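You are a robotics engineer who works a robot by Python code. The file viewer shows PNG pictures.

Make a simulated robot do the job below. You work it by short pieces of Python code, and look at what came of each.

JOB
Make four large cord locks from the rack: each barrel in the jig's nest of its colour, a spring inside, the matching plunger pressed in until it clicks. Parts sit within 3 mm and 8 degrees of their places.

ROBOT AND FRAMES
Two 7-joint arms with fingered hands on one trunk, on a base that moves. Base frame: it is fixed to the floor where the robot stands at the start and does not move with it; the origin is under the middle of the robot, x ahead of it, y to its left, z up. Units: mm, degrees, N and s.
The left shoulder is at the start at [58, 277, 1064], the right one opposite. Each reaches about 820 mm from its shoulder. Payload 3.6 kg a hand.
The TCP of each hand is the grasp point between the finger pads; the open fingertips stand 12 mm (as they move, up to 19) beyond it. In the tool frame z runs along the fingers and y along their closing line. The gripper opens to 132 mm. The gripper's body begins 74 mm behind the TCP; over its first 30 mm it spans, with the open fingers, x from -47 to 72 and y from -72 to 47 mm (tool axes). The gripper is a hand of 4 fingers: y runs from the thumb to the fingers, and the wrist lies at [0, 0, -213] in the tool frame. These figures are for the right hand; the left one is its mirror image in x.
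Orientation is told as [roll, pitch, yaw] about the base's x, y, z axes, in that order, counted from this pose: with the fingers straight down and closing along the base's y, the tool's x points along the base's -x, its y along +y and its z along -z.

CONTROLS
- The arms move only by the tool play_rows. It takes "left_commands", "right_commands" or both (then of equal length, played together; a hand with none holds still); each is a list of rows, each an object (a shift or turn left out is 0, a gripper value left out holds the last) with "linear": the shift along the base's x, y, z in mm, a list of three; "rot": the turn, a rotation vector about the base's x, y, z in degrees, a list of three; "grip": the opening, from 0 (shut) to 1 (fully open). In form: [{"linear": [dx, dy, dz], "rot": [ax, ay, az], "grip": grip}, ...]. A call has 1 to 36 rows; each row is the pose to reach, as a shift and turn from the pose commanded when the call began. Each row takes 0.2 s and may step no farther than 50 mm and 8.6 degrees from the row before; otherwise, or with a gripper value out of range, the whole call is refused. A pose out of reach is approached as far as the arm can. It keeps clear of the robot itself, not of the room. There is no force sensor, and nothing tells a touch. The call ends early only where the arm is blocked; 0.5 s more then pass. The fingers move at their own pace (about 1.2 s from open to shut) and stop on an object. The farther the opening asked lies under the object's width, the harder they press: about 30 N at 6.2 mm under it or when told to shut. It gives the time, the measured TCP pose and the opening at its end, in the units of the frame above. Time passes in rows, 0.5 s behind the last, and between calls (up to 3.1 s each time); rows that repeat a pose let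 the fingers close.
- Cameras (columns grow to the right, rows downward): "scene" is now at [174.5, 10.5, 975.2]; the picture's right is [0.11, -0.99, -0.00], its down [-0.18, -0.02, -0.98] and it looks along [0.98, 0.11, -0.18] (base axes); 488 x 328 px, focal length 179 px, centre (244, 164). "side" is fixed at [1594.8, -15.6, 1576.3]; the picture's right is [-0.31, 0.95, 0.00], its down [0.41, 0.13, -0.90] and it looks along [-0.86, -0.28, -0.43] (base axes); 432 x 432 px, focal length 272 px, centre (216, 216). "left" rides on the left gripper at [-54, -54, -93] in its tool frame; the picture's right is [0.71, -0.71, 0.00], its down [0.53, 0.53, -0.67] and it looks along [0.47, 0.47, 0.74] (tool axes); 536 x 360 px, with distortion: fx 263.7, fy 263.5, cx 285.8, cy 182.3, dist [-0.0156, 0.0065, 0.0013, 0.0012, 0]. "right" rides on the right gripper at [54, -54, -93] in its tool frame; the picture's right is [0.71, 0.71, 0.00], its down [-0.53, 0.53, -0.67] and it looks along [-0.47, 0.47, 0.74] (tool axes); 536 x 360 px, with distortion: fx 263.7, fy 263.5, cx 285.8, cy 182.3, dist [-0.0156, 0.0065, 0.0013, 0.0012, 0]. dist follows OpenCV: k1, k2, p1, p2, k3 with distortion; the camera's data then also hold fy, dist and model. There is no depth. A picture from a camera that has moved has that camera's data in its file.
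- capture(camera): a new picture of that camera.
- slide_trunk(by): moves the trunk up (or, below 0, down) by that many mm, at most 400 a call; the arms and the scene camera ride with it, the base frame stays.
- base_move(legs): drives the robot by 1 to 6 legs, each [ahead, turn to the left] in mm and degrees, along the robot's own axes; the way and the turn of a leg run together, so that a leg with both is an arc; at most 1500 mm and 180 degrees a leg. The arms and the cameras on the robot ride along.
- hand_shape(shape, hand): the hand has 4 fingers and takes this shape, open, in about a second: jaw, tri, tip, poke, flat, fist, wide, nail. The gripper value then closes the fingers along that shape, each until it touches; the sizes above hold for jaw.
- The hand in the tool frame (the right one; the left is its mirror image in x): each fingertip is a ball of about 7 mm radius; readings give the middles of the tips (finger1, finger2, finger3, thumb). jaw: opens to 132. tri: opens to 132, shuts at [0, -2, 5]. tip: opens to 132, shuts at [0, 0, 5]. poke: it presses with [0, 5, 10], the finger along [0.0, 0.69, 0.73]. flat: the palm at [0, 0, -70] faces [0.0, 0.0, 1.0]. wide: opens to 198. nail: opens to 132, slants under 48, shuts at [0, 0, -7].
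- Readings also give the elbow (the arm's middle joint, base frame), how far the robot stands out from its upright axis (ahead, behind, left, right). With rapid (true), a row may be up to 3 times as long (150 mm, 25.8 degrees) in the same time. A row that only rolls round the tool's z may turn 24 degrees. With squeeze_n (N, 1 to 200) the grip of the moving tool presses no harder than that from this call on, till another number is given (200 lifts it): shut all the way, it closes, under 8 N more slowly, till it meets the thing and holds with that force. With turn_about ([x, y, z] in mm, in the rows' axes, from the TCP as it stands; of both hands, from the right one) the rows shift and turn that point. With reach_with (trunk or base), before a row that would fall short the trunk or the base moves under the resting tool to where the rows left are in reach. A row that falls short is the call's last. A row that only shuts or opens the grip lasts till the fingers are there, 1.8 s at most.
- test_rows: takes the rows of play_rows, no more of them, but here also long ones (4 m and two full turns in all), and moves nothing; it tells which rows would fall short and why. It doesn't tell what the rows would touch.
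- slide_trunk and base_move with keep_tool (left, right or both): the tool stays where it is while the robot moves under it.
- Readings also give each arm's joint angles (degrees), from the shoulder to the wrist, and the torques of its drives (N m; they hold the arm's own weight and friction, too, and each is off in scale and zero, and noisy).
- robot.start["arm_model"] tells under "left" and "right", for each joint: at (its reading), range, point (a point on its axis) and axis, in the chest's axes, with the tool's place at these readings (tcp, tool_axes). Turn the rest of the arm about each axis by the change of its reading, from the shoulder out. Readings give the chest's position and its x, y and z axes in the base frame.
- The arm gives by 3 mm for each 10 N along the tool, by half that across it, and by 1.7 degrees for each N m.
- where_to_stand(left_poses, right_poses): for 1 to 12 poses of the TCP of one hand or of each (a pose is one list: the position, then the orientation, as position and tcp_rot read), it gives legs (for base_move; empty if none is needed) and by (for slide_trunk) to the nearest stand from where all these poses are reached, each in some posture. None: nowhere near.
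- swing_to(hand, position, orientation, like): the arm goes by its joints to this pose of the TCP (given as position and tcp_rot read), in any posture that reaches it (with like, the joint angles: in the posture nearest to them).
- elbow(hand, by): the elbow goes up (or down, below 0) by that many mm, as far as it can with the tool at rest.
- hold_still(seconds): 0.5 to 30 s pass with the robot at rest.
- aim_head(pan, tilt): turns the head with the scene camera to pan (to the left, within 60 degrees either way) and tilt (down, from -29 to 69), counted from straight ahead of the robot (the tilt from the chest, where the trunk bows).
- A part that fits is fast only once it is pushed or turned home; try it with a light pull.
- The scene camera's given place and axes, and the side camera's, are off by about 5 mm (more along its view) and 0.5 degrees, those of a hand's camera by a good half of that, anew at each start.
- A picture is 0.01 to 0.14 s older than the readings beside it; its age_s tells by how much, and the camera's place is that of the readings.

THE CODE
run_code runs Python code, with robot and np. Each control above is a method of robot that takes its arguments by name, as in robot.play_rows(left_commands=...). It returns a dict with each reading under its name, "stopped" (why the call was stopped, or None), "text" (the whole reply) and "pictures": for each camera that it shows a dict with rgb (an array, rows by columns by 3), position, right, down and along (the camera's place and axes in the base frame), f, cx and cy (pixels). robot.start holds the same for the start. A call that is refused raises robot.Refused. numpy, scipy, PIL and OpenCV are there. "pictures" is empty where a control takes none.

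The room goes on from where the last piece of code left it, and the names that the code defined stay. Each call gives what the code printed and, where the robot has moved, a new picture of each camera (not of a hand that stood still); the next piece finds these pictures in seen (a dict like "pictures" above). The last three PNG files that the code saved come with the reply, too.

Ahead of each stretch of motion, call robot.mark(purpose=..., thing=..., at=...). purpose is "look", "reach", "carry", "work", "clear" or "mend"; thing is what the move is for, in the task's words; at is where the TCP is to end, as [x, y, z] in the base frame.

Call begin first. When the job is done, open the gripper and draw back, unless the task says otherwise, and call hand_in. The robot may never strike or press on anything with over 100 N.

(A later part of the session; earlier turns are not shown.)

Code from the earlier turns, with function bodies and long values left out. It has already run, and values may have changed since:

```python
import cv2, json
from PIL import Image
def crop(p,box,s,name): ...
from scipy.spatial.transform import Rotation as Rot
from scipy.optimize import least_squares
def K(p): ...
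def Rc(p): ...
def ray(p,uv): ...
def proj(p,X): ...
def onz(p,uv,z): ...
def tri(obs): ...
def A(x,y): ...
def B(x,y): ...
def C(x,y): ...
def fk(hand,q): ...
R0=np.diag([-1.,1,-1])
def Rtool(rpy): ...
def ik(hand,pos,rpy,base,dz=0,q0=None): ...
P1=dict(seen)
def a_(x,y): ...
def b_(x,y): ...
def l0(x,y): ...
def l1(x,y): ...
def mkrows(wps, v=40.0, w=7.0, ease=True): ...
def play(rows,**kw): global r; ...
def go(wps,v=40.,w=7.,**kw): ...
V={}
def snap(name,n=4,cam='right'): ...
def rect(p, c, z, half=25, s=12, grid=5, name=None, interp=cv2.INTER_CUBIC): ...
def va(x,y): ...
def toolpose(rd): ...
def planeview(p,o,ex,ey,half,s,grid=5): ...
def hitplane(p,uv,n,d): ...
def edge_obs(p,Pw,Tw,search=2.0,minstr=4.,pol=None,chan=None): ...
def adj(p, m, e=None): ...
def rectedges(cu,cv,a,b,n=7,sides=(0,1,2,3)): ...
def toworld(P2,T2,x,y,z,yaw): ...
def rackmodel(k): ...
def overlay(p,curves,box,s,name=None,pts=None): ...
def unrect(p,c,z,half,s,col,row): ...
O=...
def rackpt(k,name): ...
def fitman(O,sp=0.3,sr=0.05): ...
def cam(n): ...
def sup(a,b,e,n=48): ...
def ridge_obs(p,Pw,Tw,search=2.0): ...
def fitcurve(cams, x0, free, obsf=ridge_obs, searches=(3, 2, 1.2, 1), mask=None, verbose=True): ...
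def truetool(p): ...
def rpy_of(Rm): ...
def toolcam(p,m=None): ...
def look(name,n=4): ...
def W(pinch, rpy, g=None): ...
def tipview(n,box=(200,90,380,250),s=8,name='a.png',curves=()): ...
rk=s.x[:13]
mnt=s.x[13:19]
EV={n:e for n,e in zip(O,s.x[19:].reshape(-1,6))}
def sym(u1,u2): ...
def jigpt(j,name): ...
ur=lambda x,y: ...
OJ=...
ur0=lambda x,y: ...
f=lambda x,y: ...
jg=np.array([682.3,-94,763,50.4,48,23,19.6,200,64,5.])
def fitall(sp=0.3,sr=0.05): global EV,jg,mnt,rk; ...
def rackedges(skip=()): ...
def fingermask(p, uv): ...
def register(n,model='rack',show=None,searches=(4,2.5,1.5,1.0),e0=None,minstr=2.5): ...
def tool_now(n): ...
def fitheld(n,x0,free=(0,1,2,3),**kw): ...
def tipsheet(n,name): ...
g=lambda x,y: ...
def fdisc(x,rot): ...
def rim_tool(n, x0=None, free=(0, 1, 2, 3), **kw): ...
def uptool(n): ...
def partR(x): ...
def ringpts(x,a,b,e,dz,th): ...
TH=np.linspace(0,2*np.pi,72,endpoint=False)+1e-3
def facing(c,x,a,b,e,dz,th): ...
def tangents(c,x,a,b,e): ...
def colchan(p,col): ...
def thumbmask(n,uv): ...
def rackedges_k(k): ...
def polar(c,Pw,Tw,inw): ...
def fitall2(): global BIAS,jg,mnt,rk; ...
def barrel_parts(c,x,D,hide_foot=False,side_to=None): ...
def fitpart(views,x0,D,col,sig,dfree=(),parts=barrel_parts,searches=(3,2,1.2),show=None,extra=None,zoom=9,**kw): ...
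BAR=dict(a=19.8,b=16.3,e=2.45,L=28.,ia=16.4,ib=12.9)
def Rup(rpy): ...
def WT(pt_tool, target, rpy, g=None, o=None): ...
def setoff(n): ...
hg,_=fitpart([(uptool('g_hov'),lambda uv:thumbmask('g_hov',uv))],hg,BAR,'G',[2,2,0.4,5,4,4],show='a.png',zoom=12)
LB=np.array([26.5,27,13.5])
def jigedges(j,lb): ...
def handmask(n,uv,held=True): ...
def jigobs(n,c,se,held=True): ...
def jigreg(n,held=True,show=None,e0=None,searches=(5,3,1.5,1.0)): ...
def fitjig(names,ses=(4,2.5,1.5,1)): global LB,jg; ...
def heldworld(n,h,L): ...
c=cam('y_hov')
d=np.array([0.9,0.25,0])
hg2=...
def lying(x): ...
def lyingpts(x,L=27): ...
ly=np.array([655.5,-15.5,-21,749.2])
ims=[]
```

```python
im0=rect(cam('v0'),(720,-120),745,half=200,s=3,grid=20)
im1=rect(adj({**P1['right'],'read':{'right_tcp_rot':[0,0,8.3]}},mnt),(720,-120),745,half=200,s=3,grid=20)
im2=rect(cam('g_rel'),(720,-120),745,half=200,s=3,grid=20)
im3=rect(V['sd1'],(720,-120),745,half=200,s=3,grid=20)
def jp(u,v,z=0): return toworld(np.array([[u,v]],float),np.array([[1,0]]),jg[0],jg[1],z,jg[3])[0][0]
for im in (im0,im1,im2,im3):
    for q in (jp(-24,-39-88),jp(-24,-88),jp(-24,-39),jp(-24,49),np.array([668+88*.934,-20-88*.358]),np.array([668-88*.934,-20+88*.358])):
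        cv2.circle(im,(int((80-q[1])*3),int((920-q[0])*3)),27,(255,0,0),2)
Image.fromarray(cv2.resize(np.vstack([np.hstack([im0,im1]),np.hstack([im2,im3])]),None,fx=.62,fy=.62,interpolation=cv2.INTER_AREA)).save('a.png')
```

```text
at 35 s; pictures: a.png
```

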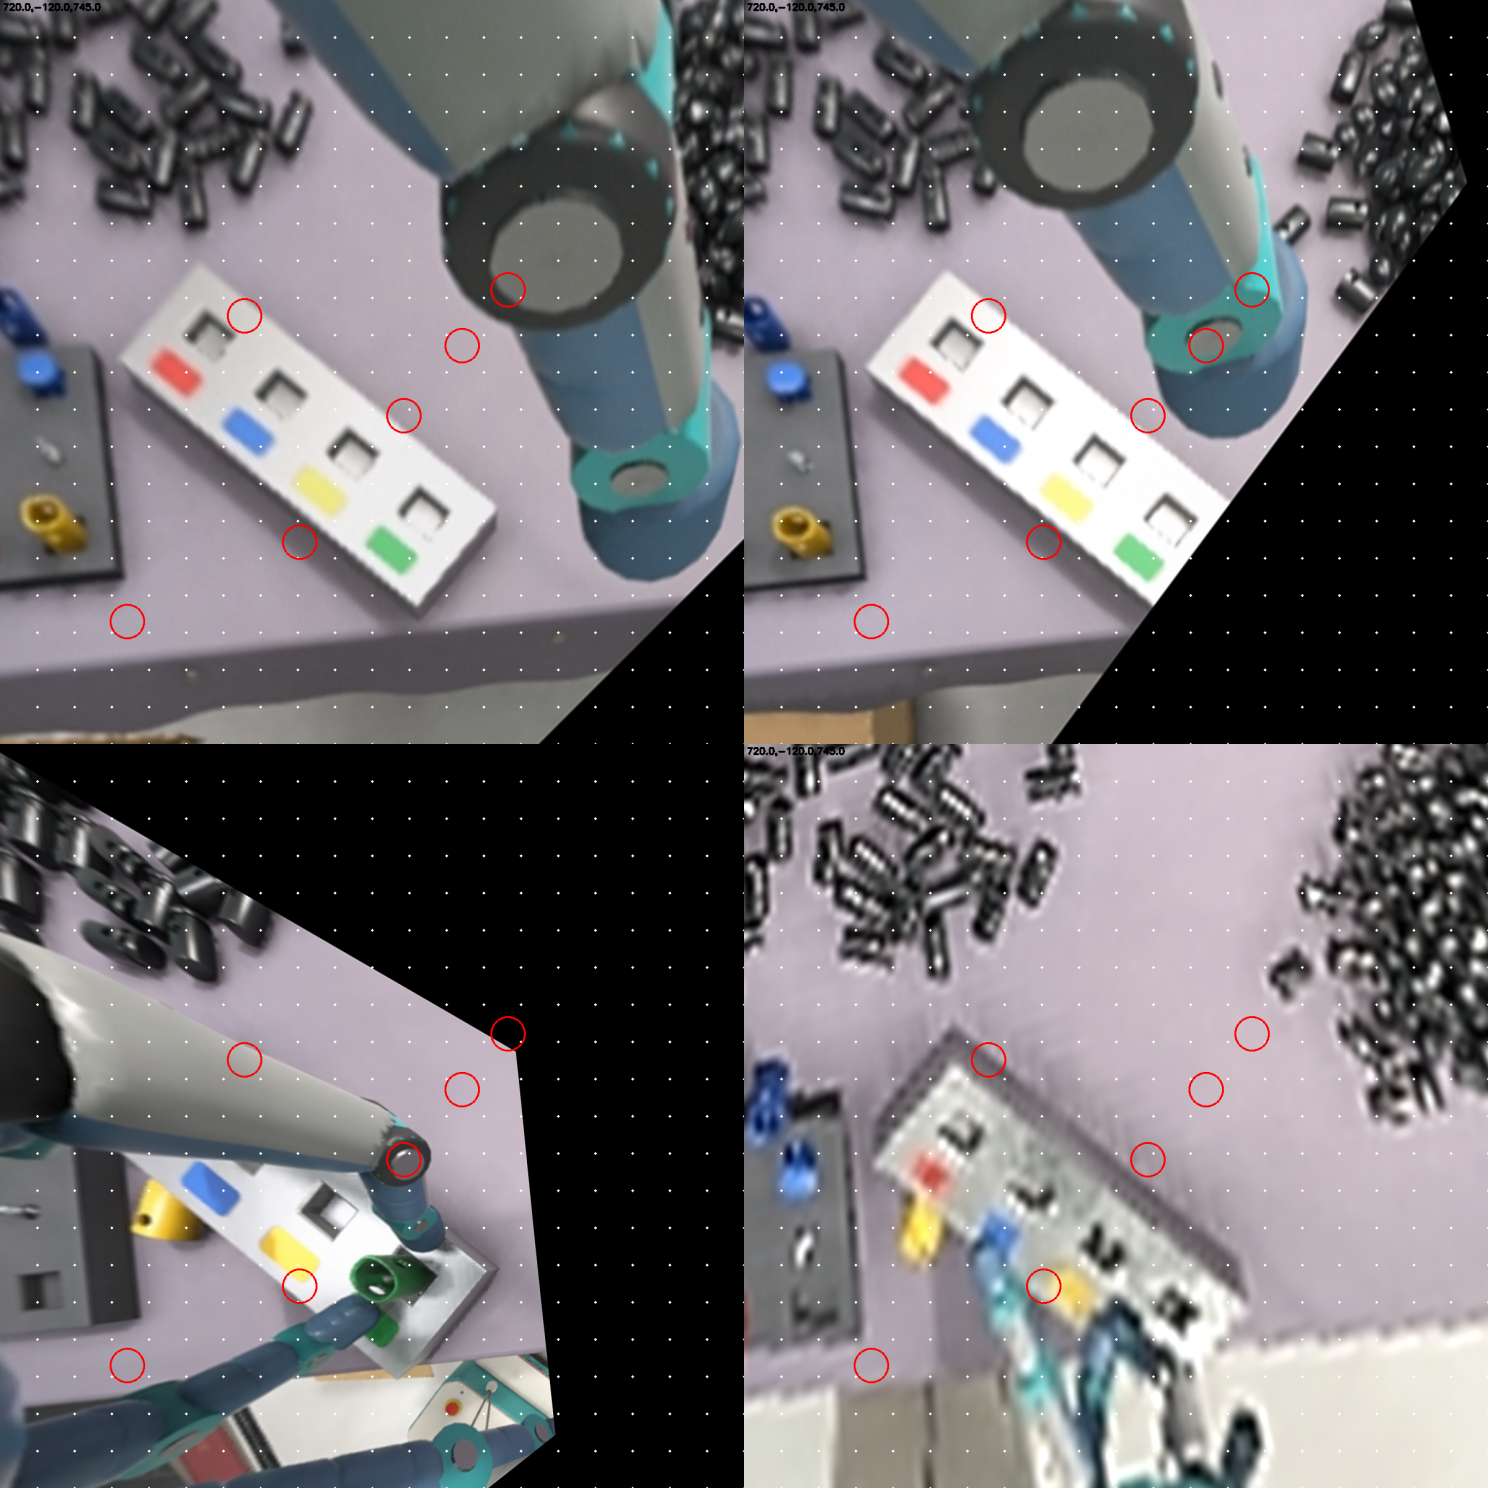

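```python
PIN=np.array([0,0.8,-4.8])   # pinch point in the upright tool frame
setoff('g_rel')
t,_=tool_now('g_rel'); pin=t+Rup(50.7)@PIN
yp=np.array([668.1,-20.3,750.3])
robot.mark(purpose="mend",thing="yellow barrel",at=[668,-21,781])
rows=mkrows([WT(PIN,pin+[0,0,18],50.7),WT(PIN,pin+[5,25,36],35),WT(PIN,yp+[0,-12,50],[0,-5,-15],24),WT(PIN,yp+[0,0,24],[0,-6.7,-21],24,o=[0,0.6,0.7])],v=30,w=8)
print(len(rows),robot.test_rows(right_commands=rows)['text']); play(rows)
look('ly_hov'); jigreg('ly_hov',False,'a.png'); setoff('ly_hov')
overlay(cam('ly_hov'),[(lyingpts(ly),(255,0,0))],(210,70,370,220),8,'b.png');
```

```text
off [0.1, 0.94, 1.14]
14 every row is in reach
right fingertips at the last pose, as now bent (base frame): [[579.0, 13.0, 777.0], [675.0, -2.0, 774.0], [754.0, -54.0, 798.0], [661.0, -40.0, 774.0]]
13 t 38.3 cmd [667.3 -20.2 779.8] [  0.   -6.7 -21. ] got [668.0, -20.9, 782.0] [-0.1, -6.7, -21.1] w 22.6 tips [[94.0, -0.1, -7.6], [0.1, 19.3, 5.5], [-90.0, -0.4, -4.9], [0.5, -17.6, 5.0]] q [57.5, 99.0, -71.9, 120.9, 83.5, -68.8, 23.7] tq [9.53, 7.96, 4.9, -1.01, -0.17, -0.13, -0.11]
ly_hov true tcp [667.44, -20.34, 778.98] [-0.14, -6.68, -21.03] off [-0.15, 0.09, 0.78] [0.12, -0.06, 0.05]
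jigreg ly_hov [-0.58, -0.36, 0.11, 0.05, -0.02, -0.02] n 100 med 0.2 sd [0.11, 0.15, 0.18]
off [0.43, 0.45, 0.67]
at 38 s; pictures: scene, right, side, a.png, b.png
```

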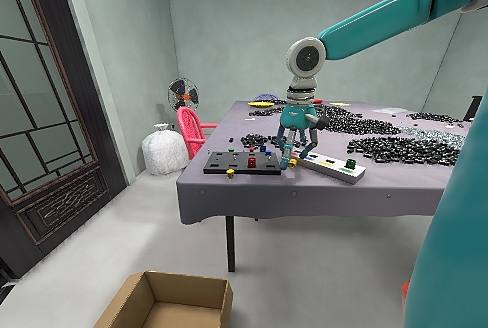

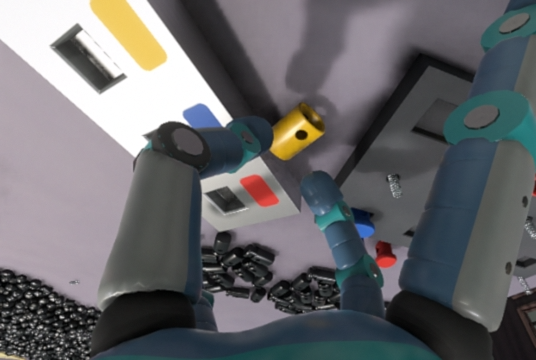

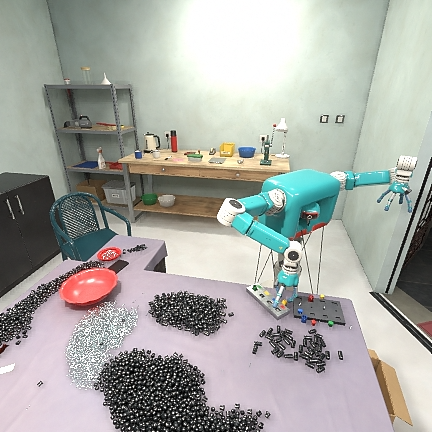

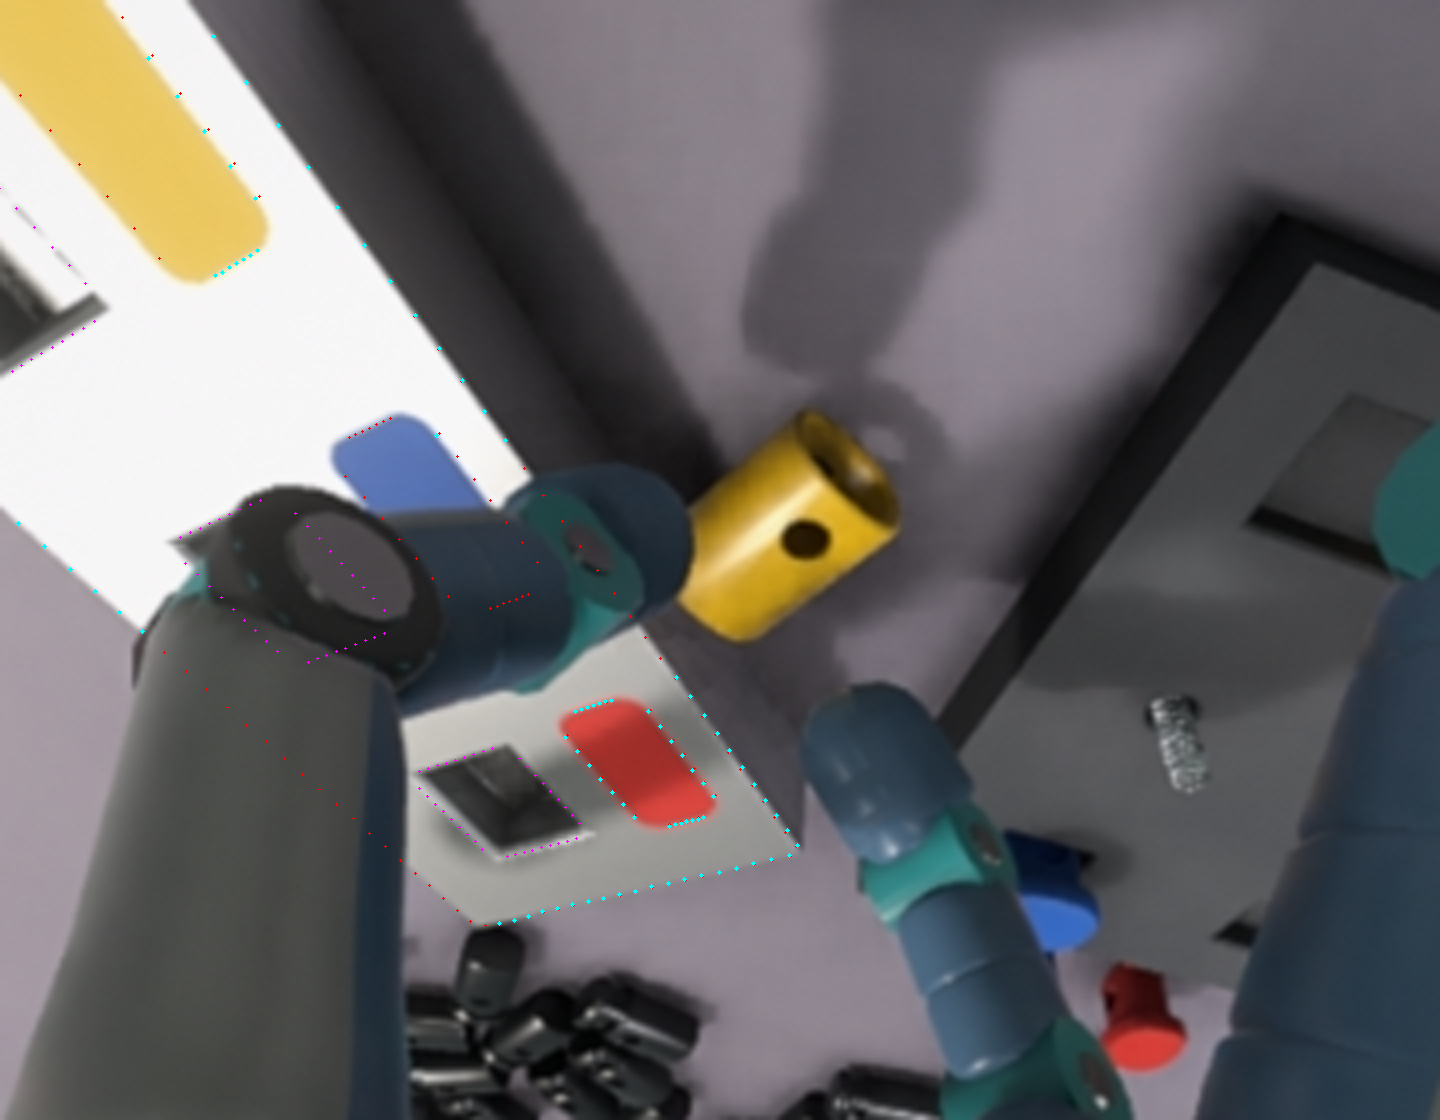

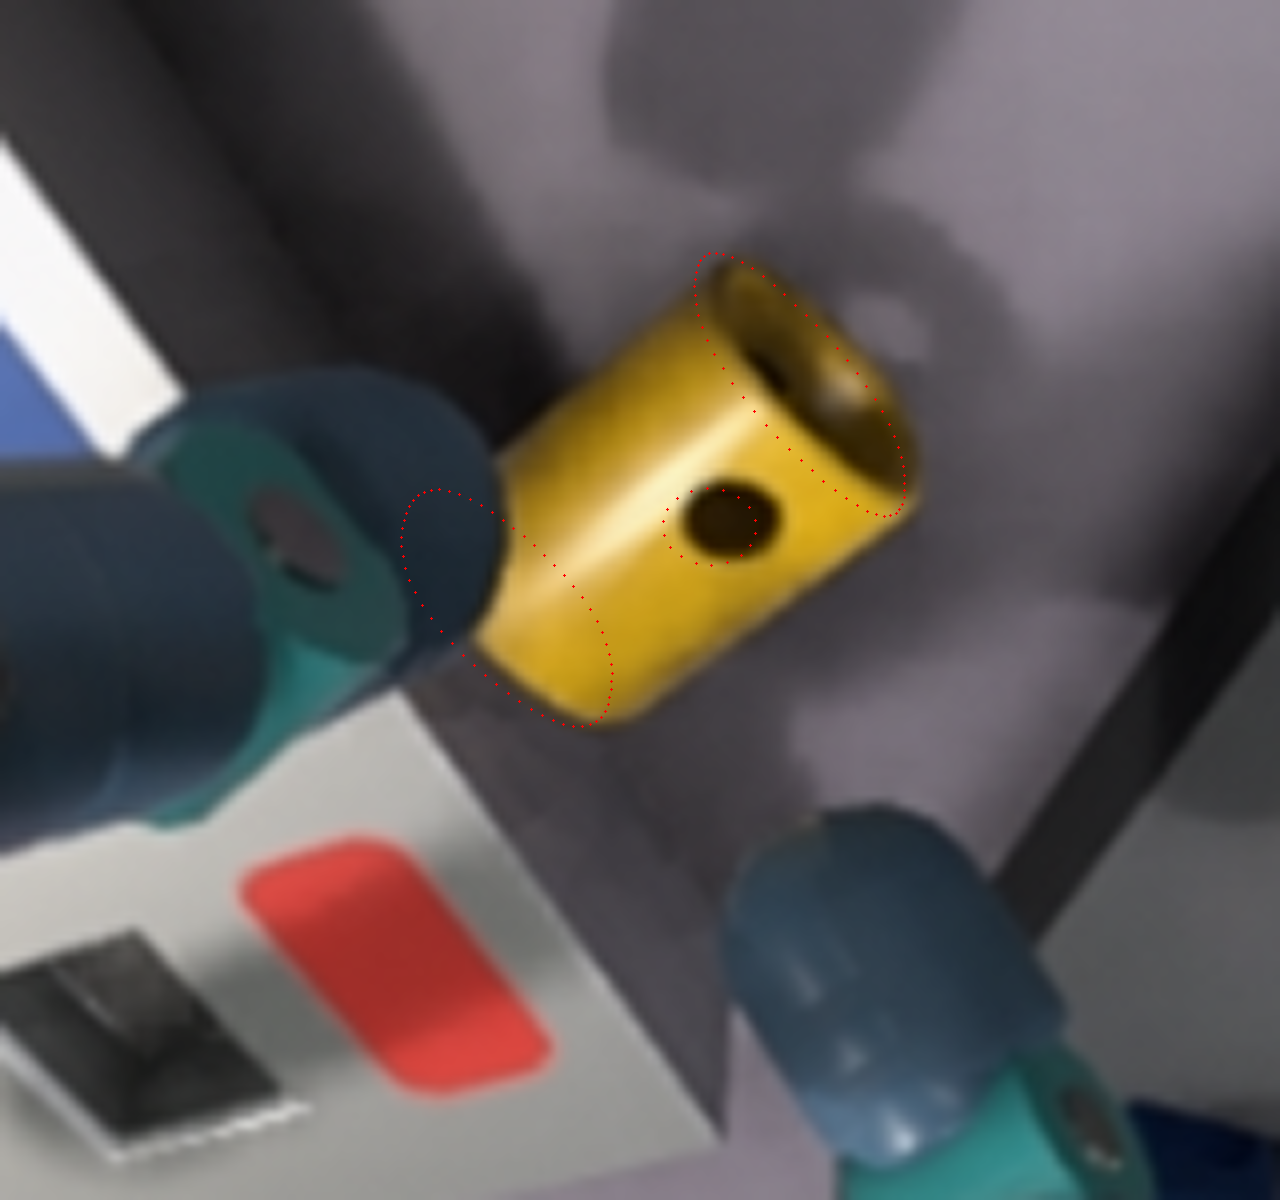

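```python
c=cam('ly_hov')
hole=onz(c,(210+732/8,70+519/8),757.3); print('hole',hole,tri([(c,(210+732/8,70+519/8)),(cam('y_hov'),(200+758/9,180+342/9))]))
# outline fit of the lying barrel, in a frame where its axis is up
def reframe(c,o_,M):
    q=dict(c); q['position']=M.T@(c['position']-o_)
    for k in ('right','down','along'): q[k]=M.T@c[k]
    return q
o_,M=lying(ly)
x,D=fitpart([(reframe(c,o_,M),lambda uv:thumbmask('ly_hov',uv))],[0,0,1,0,0,0],BAR,'Y',[1.5,1.5,1.5,6,4,4],dfree=('L',),show='a.png',zoom=12)
mouth=o_+M@x[:3]; ax=M@partR(x)[:,2]; print('mouth',mouth,'axis to foot',np.round(-ax,3).tolist(),np.degrees(np.arctan2(-ax[1],-ax[0])),'mid',mouth-13.5*ax)
```

```text
hole [661.3 -17.2 757.3] (array([662.9, -16.6, 755.1]), [array([0. , 0.1]), array([ 0., -0.])])
pose [-1.58, -1.5, 0.15, 7.76, -1.57, 1.68] {'L': 27.22} n [90] cost 13.2 sd [0.49, 1.06, 0.46, 2.02, 0.44, 0.46]
mouth [655.9 -14.  747.7] axis to foot [0.943, -0.331, -0.027] -19.322391953316483 mid [668.7 -18.4 747.3]
at 38 s; pictures: a.png
```

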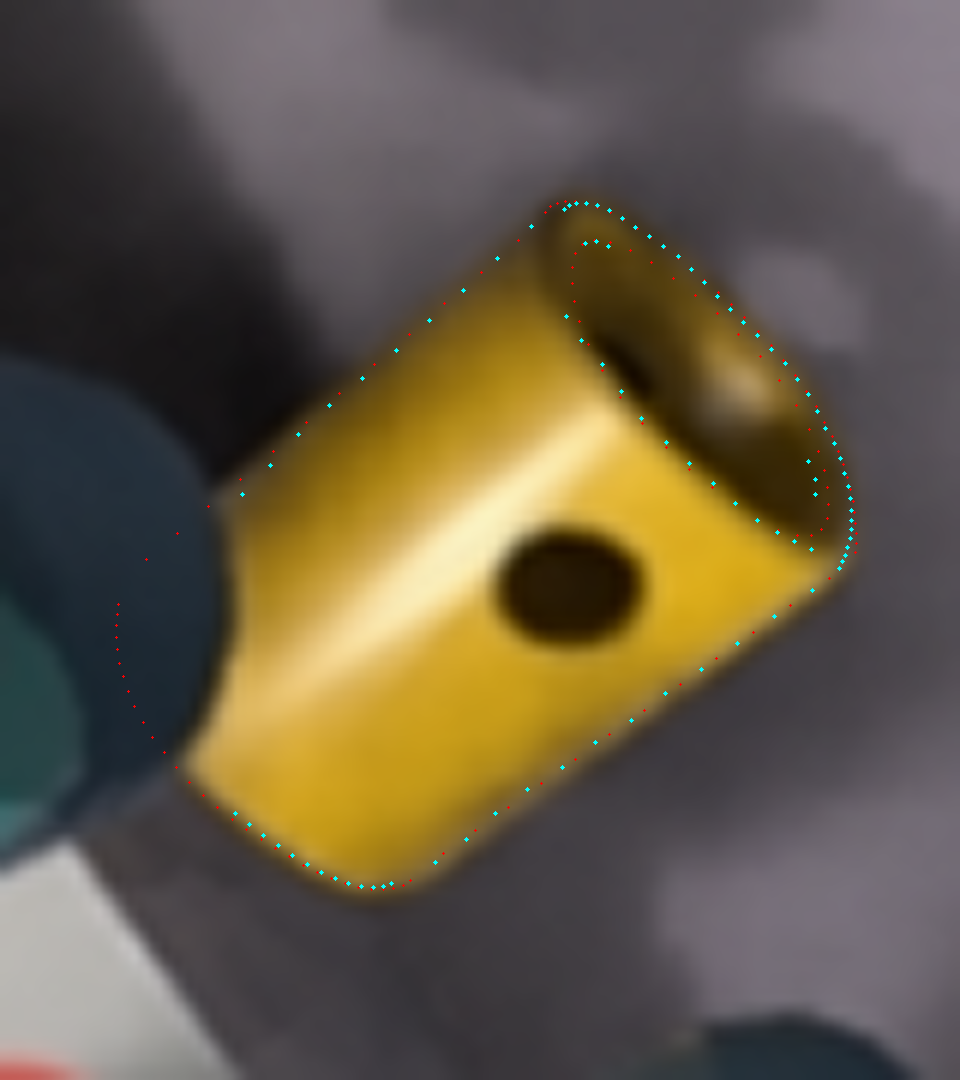

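```python
def zat(c,uv,xy):
    s=least_squares(lambda z:proj(c,[xy[0],xy[1],z[0]])[0]-uv,[745.]); return round(s.x[0],2),np.round(s.fun,1).tolist()
c=cam('ly_hov'); top=onz(c,(100+1316/4,262/4),rk[2]); print(top,rackpt(rk,'NR'),zat(c,np.array([100+1283/4,213/4]),top))
c=cam('g_hov'); top=onz(c,(60+921/4,243/4),jg[2]); print(top,zat(c,np.array([60+921/4,190/4]),top))
top=onz(c,(60+959/4,1103/4),rk[2]); print(top,zat(c,np.array([60+957/4,1053/4]),top))
c=cam('y_pre2'); top=onz(c,(200+1229/8,90+378/8),rk[2]); print(top,zat(c,np.array([200+1212/8,90+258/8]),top))
```

```text
[609.9  14.1 753. ] [610.5  14.1 753. ] (np.float64(740.32), [-0.2, 0.2])
[ 637.9 -187.3  761.4] (np.float64(740.34), [-0.6, 0.0])
[609.7  14.9 753. ] (np.float64(739.28), [-0.1, 0.0])
[610.1  14.  753. ] (np.float64(739.61), [-0.5, 0.1])
at 38 s; pictures: none, as the robot has not moved
```

```python
TZ=740.0
yp=np.array([655.5,-14.4,749.8])+14.6*np.array([np.cos(np.radians(-19.5)),np.sin(np.radians(-19.5)),0]); print(yp)
robot.mark(purpose="mend",thing="yellow barrel",at=[668.5,-19.8,754.6])
go([WT(PIN,yp+[0,0,12],[0,-7,-19.5]),WT(PIN,yp,[0,-7,-19.5])],v=9,w=3)
look('ly_pre'); jigreg('ly_pre',False); setoff('ly_pre')
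t,Rm=tool_now('ly_pre'); print('pinch',t+Rm@R0@PIN)
ly=np.array([655.5,-14.4,-19.5,748.2])
tipview('ly_pre',curves=[(lyingpts(ly),(255,0,0))])
```

```text
[669.3 -19.3 749.8]
14 t 39.5 cmd [668.9 -19.4 755.2] [ -0.   -7.  -19.5] got [666.8, -20.4, 756.1] [0.0, -7.0, -19.6] w 22.6 tips [[94.0, -0.1, -7.6], [0.1, 19.3, 5.5], [-90.0, -0.4, -4.9], [0.5, -17.6, 5.0]] q [55.2, 96.8, -73.1, 119.8, 79.7, -66.3, 23.8] tq [9.66, 8.52, 4.63, -0.42, -0.17, -0.03, 0.0]
ly_pre true tcp [668.4, -18.96, 755.89] [-0.02, -7.12, -19.58] off [0.47, -0.42, -0.66] [0.06, 0.11, 0.08]
jigreg ly_pre [-0.18, -1.4, -1.38, 0.03, -0.03, -0.08] n 72 med 0.16 sd [0.09, 0.13, 0.17]
off [0.65, 0.98, 0.73]
pinch [669.1 -19.8 749.8]
at 40 s; pictures: scene, right, side, a.png
```

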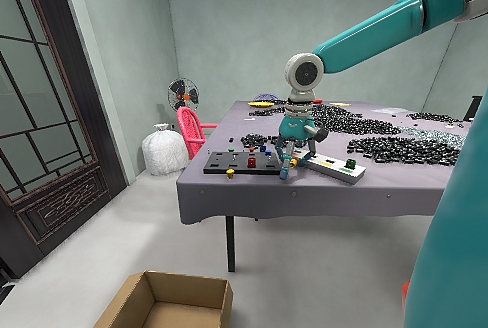

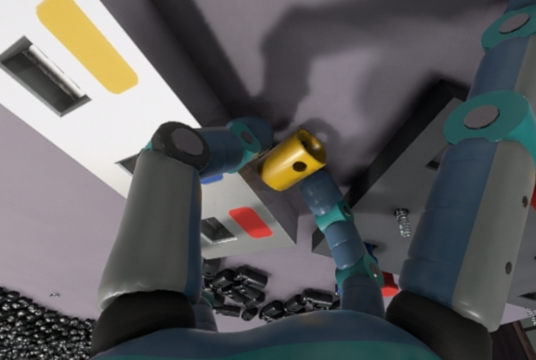

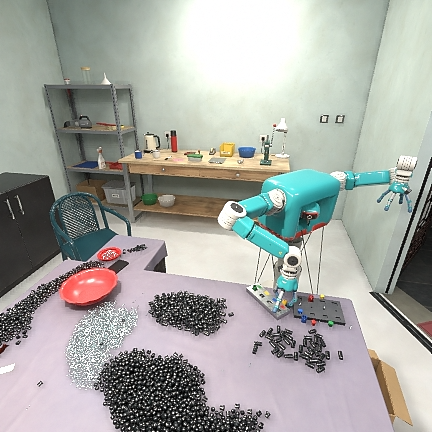

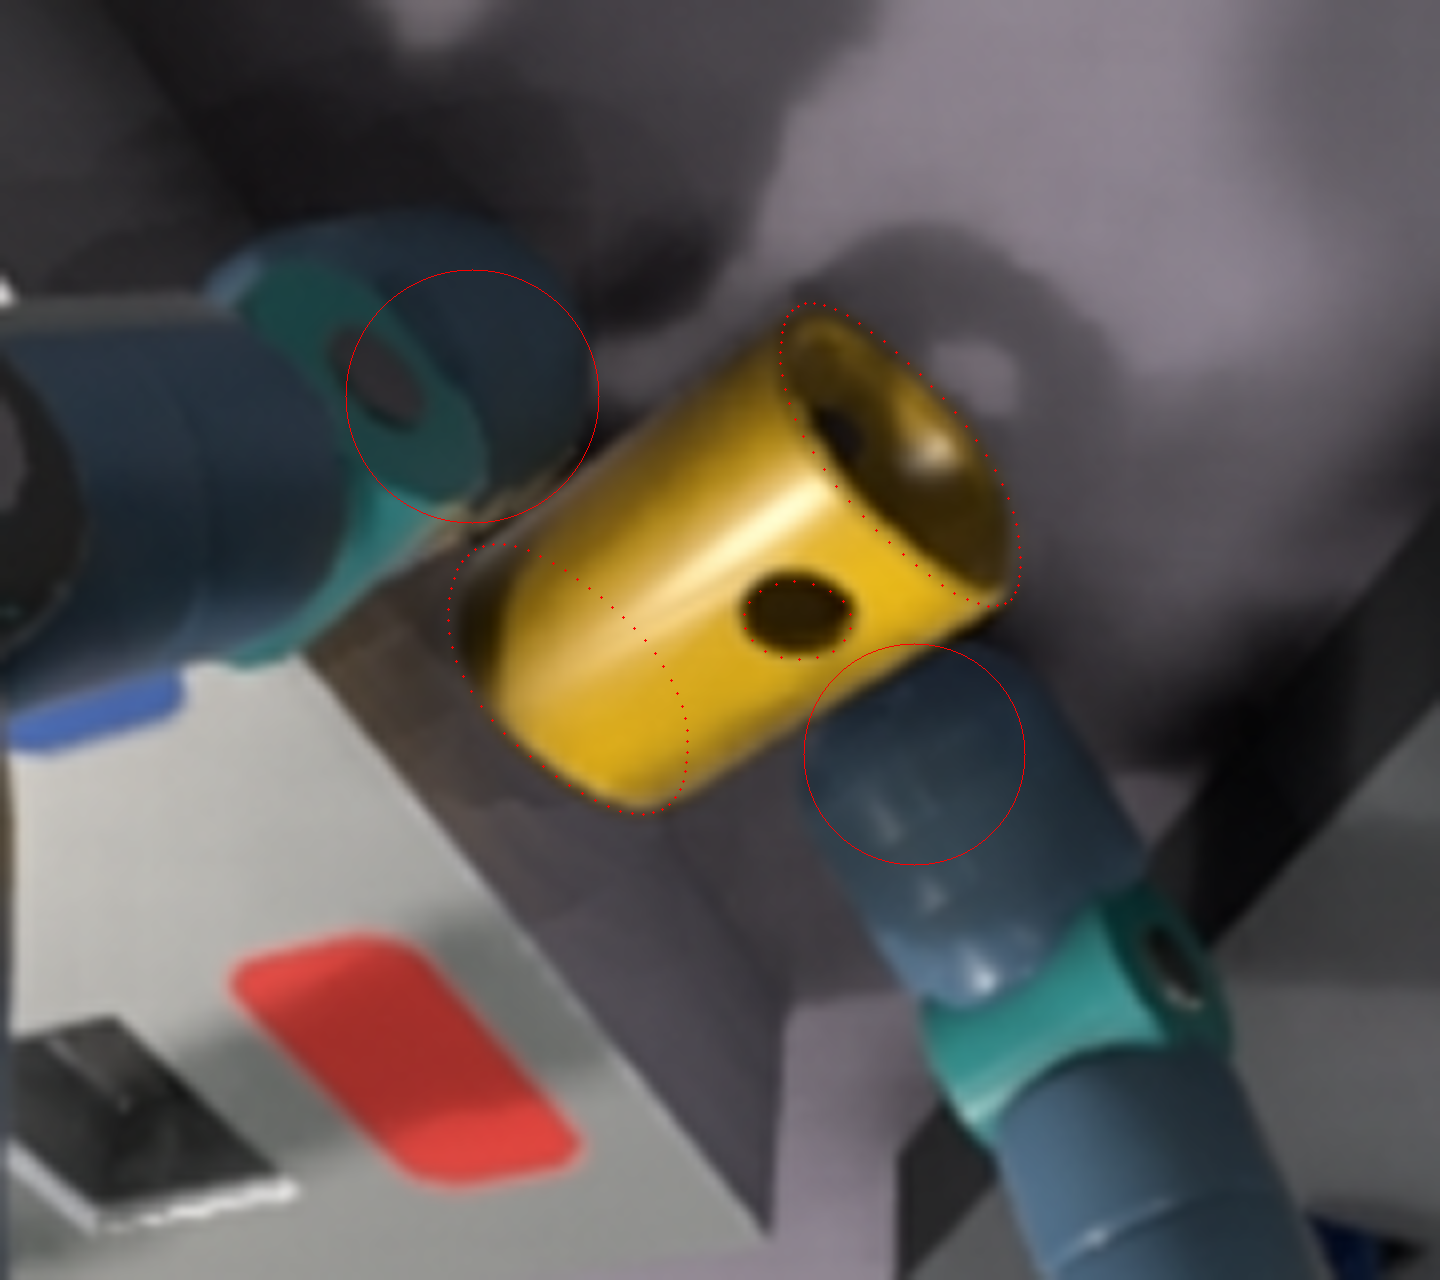

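```python
robot.mark(purpose="mend",thing="yellow barrel",at=[668.4,-19.9,754])
d=[0.1,0.4,-0.6]
play([{'linear':d},{'linear':d,'grip':0.0}],squeeze_n=3)
look('ly_grip'); jigreg('ly_grip',True)
tipview('ly_grip',curves=[(lyingpts(ly),(255,0,0))])
```

```text
15 t 40.8 cmd [669.  -19.  754.6] [ -0.   -7.  -19.5] got [667.2, -19.9, 756.4] [0.0, -7.0, -19.6] w 14.7 tips [[89.1, 0.0, -3.7], [-0.2, 15.5, 5.8], [-91.0, -0.6, -4.6], [0.6, -13.7, 7.1]] q [55.2, 96.7, -73.1, 119.8, 79.7, -66.3, 23.8] tq [9.54, 8.58, 4.85, -0.55, -0.13, -0.12, -0.03]
ly_grip true tcp [668.64, -18.42, 756.14] [0.01, -7.14, -19.57] off [0.33, -0.56, -1.5] [0.04, 0.14, 0.07]
jigreg ly_grip [-0.12, -1.45, -1.35, 0.03, -0.04, -0.08] n 71 med 0.14 sd [0.09, 0.13, 0.17]
at 41 s; pictures: scene, right, side, a.png
```

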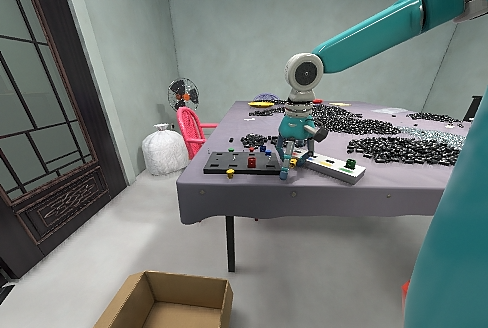

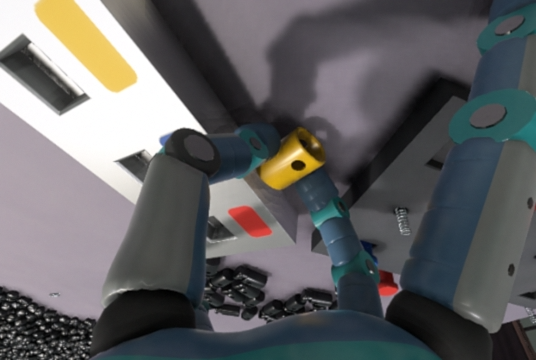

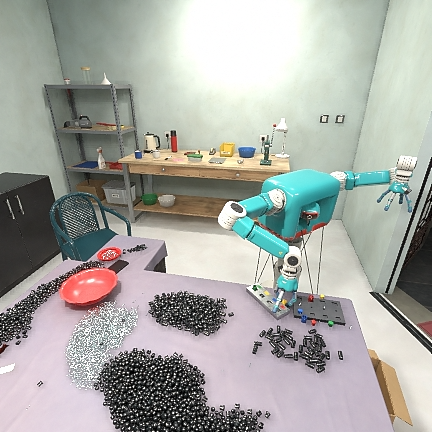

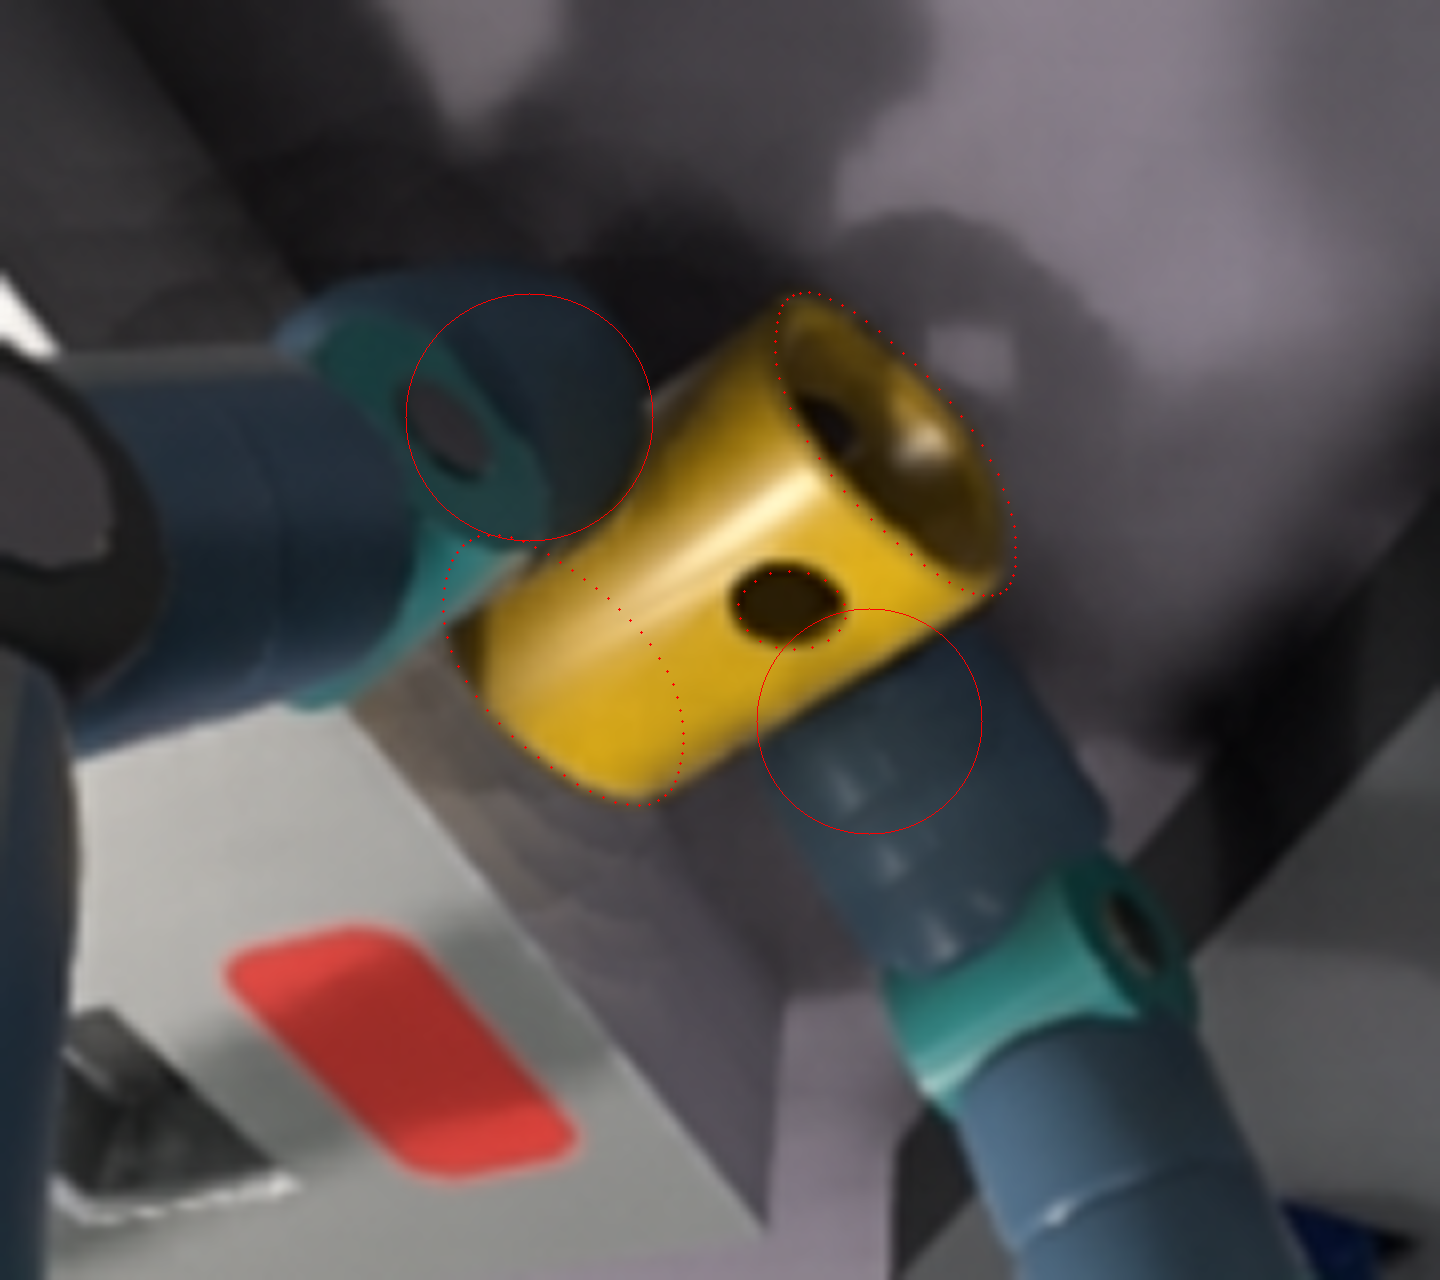

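```python
robot.mark(purpose="mend",thing="yellow barrel",at=[666.5,-19,762])
play([{'linear':[-1,0.5,3]},{'linear':[-2,1,8]}])
look('ly_l1'); jigreg('ly_l1',True)
def heldlying(n,x0,show=None,sig=(1.5,.6,1.5,8,8,8)):
    # pose in a frame at the pinch whose z is the barrel's axis for in-hand angle x0['ang']
    ang=x0['ang']; M=Rot.from_euler('y',-(90-ang),degrees=True).as_matrix()@Rot.from_euler('z',90,degrees=True).as_matrix()
    c=reframe(uptool(n),PIN,M)
    x,D=fitpart([(c,lambda uv:thumbmask(n,uv))],[0,x0['off'],x0['a'],x0['roll'],0,0],{**BAR,'L':26.8},'Y',[.4,sig[0],sig[2],8,10,5],show=show,zoom=12,searches=(5,3,2,1.2))
    Mx=M@partR(x); mouth=M@x[:3]; ax=Mx[:,2]
    a=mouth@ax; perp=mouth-a*ax; up=np.cross([0,1.,0],ax)
    out=dict(ang=float(np.degrees(np.arctan2(ax[2],-ax[0]))),a=float(a),off=float(-(perp@up)),roll=float(x[3]),skew=float(np.degrees(np.arcsin(ax[1]))),y=float(perp[1]))
    print({k:round(v,2) for k,v in out.items()}); out['mouth']=mouth+PIN; out['M']=Mx; return out
M=Rot.from_euler('y',-90,degrees=True).as_matrix()@Rot.from_euler('z',90,degrees=True).as_matrix(); print(M)
H=heldlying('ly_l1',dict(ang=7,a=14.5,off=1.5,roll=0),'a.png')
```

```text
16 t 41.6 cmd [667.  -18.  762.6] [ -0.   -7.  -19.5] got [667.6, -19.5, 764.4] [0.1, -7.0, -19.6] w 14.7 tips [[88.5, -0.5, -3.5], [-0.2, 15.5, 5.8], [-87.0, -0.5, -1.5], [0.6, -13.7, 7.1]] q [55.9, 97.4, -72.5, 120.3, 80.7, -67.3, 23.6] tq [10.33, 8.94, 4.92, -0.51, -0.13, -0.19, 0.03]
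ly_l1 true tcp [669.48, -18.23, 763.97] [0.06, -7.21, -19.61] off [-2.51, 0.25, -1.33] [0.01, 0.22, 0.11]
jigreg ly_l1 [-1.67, -0.77, -0.76, 0.04, -0.01, -0.04] n 74 med 0.13 sd [0.1, 0.14, 0.18]
[[ 0. -0. -1.]
 [ 1.  0.  0.]
 [ 0. -1.  0.]]
pose [-0.14, 2.02, 14.23, 1.51, 1.79, -0.61] {} n [102] cost 16.9 sd [0.14, 0.24, 0.13, 1.71, 0.34, 0.34]
{'ang': 8.79, 'a': 14.16, 'off': 2.46, 'roll': 1.51, 'skew': -0.61, 'y': 0.01}
at 42 s; pictures: scene, right, side, a.png
```

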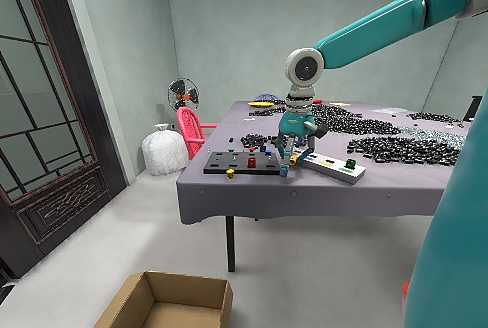

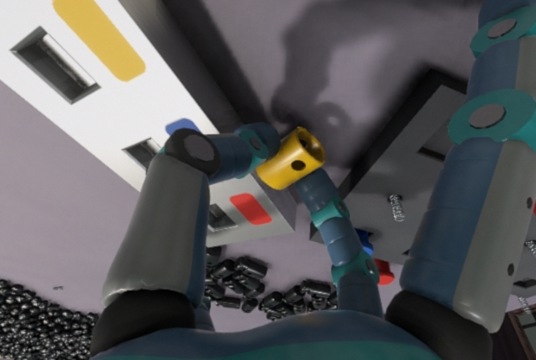

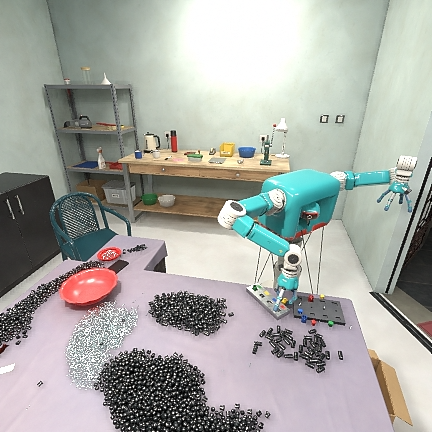

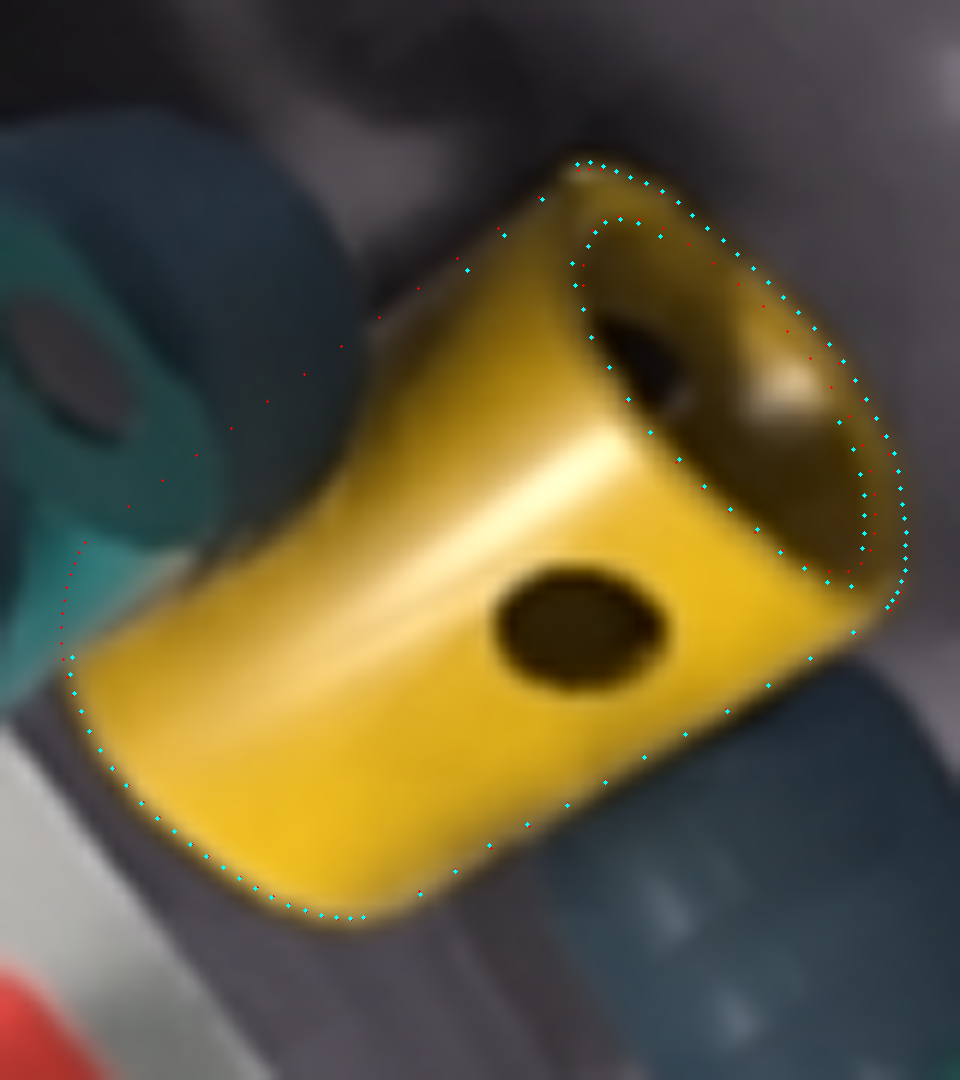

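```python
QP=np.array([0,0.8,-6.8]); VF=jg[9]-jg[8]/2; YAWP=jg[3]-90; PIT=4.
def qpos(phi,s,h=8.7,u=-24):
    f=np.radians(phi); d=s*np.cos(f)+h*np.sin(f); e=s*np.sin(f)-h*np.cos(f); return jp(u,VF-d,jg[2]-e)
setoff('ly_l1')
t,Rm=tool_now('ly_l1'); q0=t+Rm@R0@QP
q1=qpos(12.8,11)+[0,0,2.5]; print(q0,q1)
robot.mark(purpose="mend",thing="yellow barrel",at=np.round(q1+[0,0,7]).tolist())
oj=[0.3,1.4,0.6]
rows=mkrows([WT(QP,q0+[-1,0,20],[0,-6,-20]),WT(QP,q0+[5,-35,34],[0,-2,-27]),WT(QP,q1+[-3,10,18],[0,PIT,YAWP],o=oj),WT(QP,q1,[0,PIT,YAWP],o=oj)],v=20,w=5)
print(len(rows),robot.test_rows(right_commands=rows)['text']); play(rows)
look('pv0'); jigreg('pv0',True,'b.png'); setoff('pv0')
H=heldlying('pv0',H,'a.png')
def pvstate(n,H):
    t,Rm=tool_now(n); U=Rm@R0; q=t+U@QP; ax=U@H['M'][:,2]; mouth=t+U@H['mouth']; E=jp(-24,VF,jg[2]); up=np.cross(U[:,1],ax)
    print('Q',np.round(q,2).tolist(),'world angle',round(np.degrees(np.arcsin(ax[2])),1),'edge: from mouth',round(-(E-mouth)@ax,2),'under axis',round(-(E-mouth)@up,2),'foot low z',round((mouth-26.8*ax-8.2*up)[2],1))
pvstate('pv0',H)
```

```text
off [-0.84, 1.02, -0.57]
[668.9 -18.5 756.5] [ 695.9 -136.9  769.9]
10 every row is in reach
right fingertips at the last pose, as now bent (base frame): [[629.0, -81.0, 787.0], [705.0, -125.0, 772.0], [763.0, -192.0, 774.0], [687.0, -147.0, 772.0]]
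17 t 44.1 cmd [ 696.  -136.4  777.3] [ -0.    4.  -39.5] got [696.0, -135.8, 777.9] [-0.3, 3.7, -39.5] w 14.7 tips [[88.5, -0.5, -3.5], [-0.2, 15.5, 5.8], [-87.0, -0.5, -1.5], [0.6, -13.7, 7.1]] q [48.3, 116.0, -78.4, 112.9, 107.4, -52.3, 6.3] tq [5.03, 9.98, 4.43, -1.68, -0.14, 0.01, 0.04]
pv0 true tcp [695.37, -135.79, 776.26] [-0.22, 3.75, -39.32] off [0.64, -0.61, 1.06] [0.32, 0.05, -0.19]
jigreg pv0 [-0.14, -0.23, 0.04, -0.0, -0.03, -0.11] n 66 med 0.17 sd [0.14, 0.15, 0.12]
off [0.78, -0.38, 1.02]
pose [0.44, 3.34, 13.64, 3.67, 0.01, -1.09] {} n [99] cost 16.5 sd [0.15, 0.24, 0.13, 1.61, 0.44, 0.41]
{'ang': 8.81, 'a': 13.63, 'off': 3.34, 'roll': 3.67, 'skew': -1.09, 'y': 0.7}
Q [695.38, -135.13, 769.51] world angle 12.6 edge: from mouth 4.77 under axis 9.0 foot low z 757.4
at 44 s; pictures: scene, right, side, b.png, a.png
```

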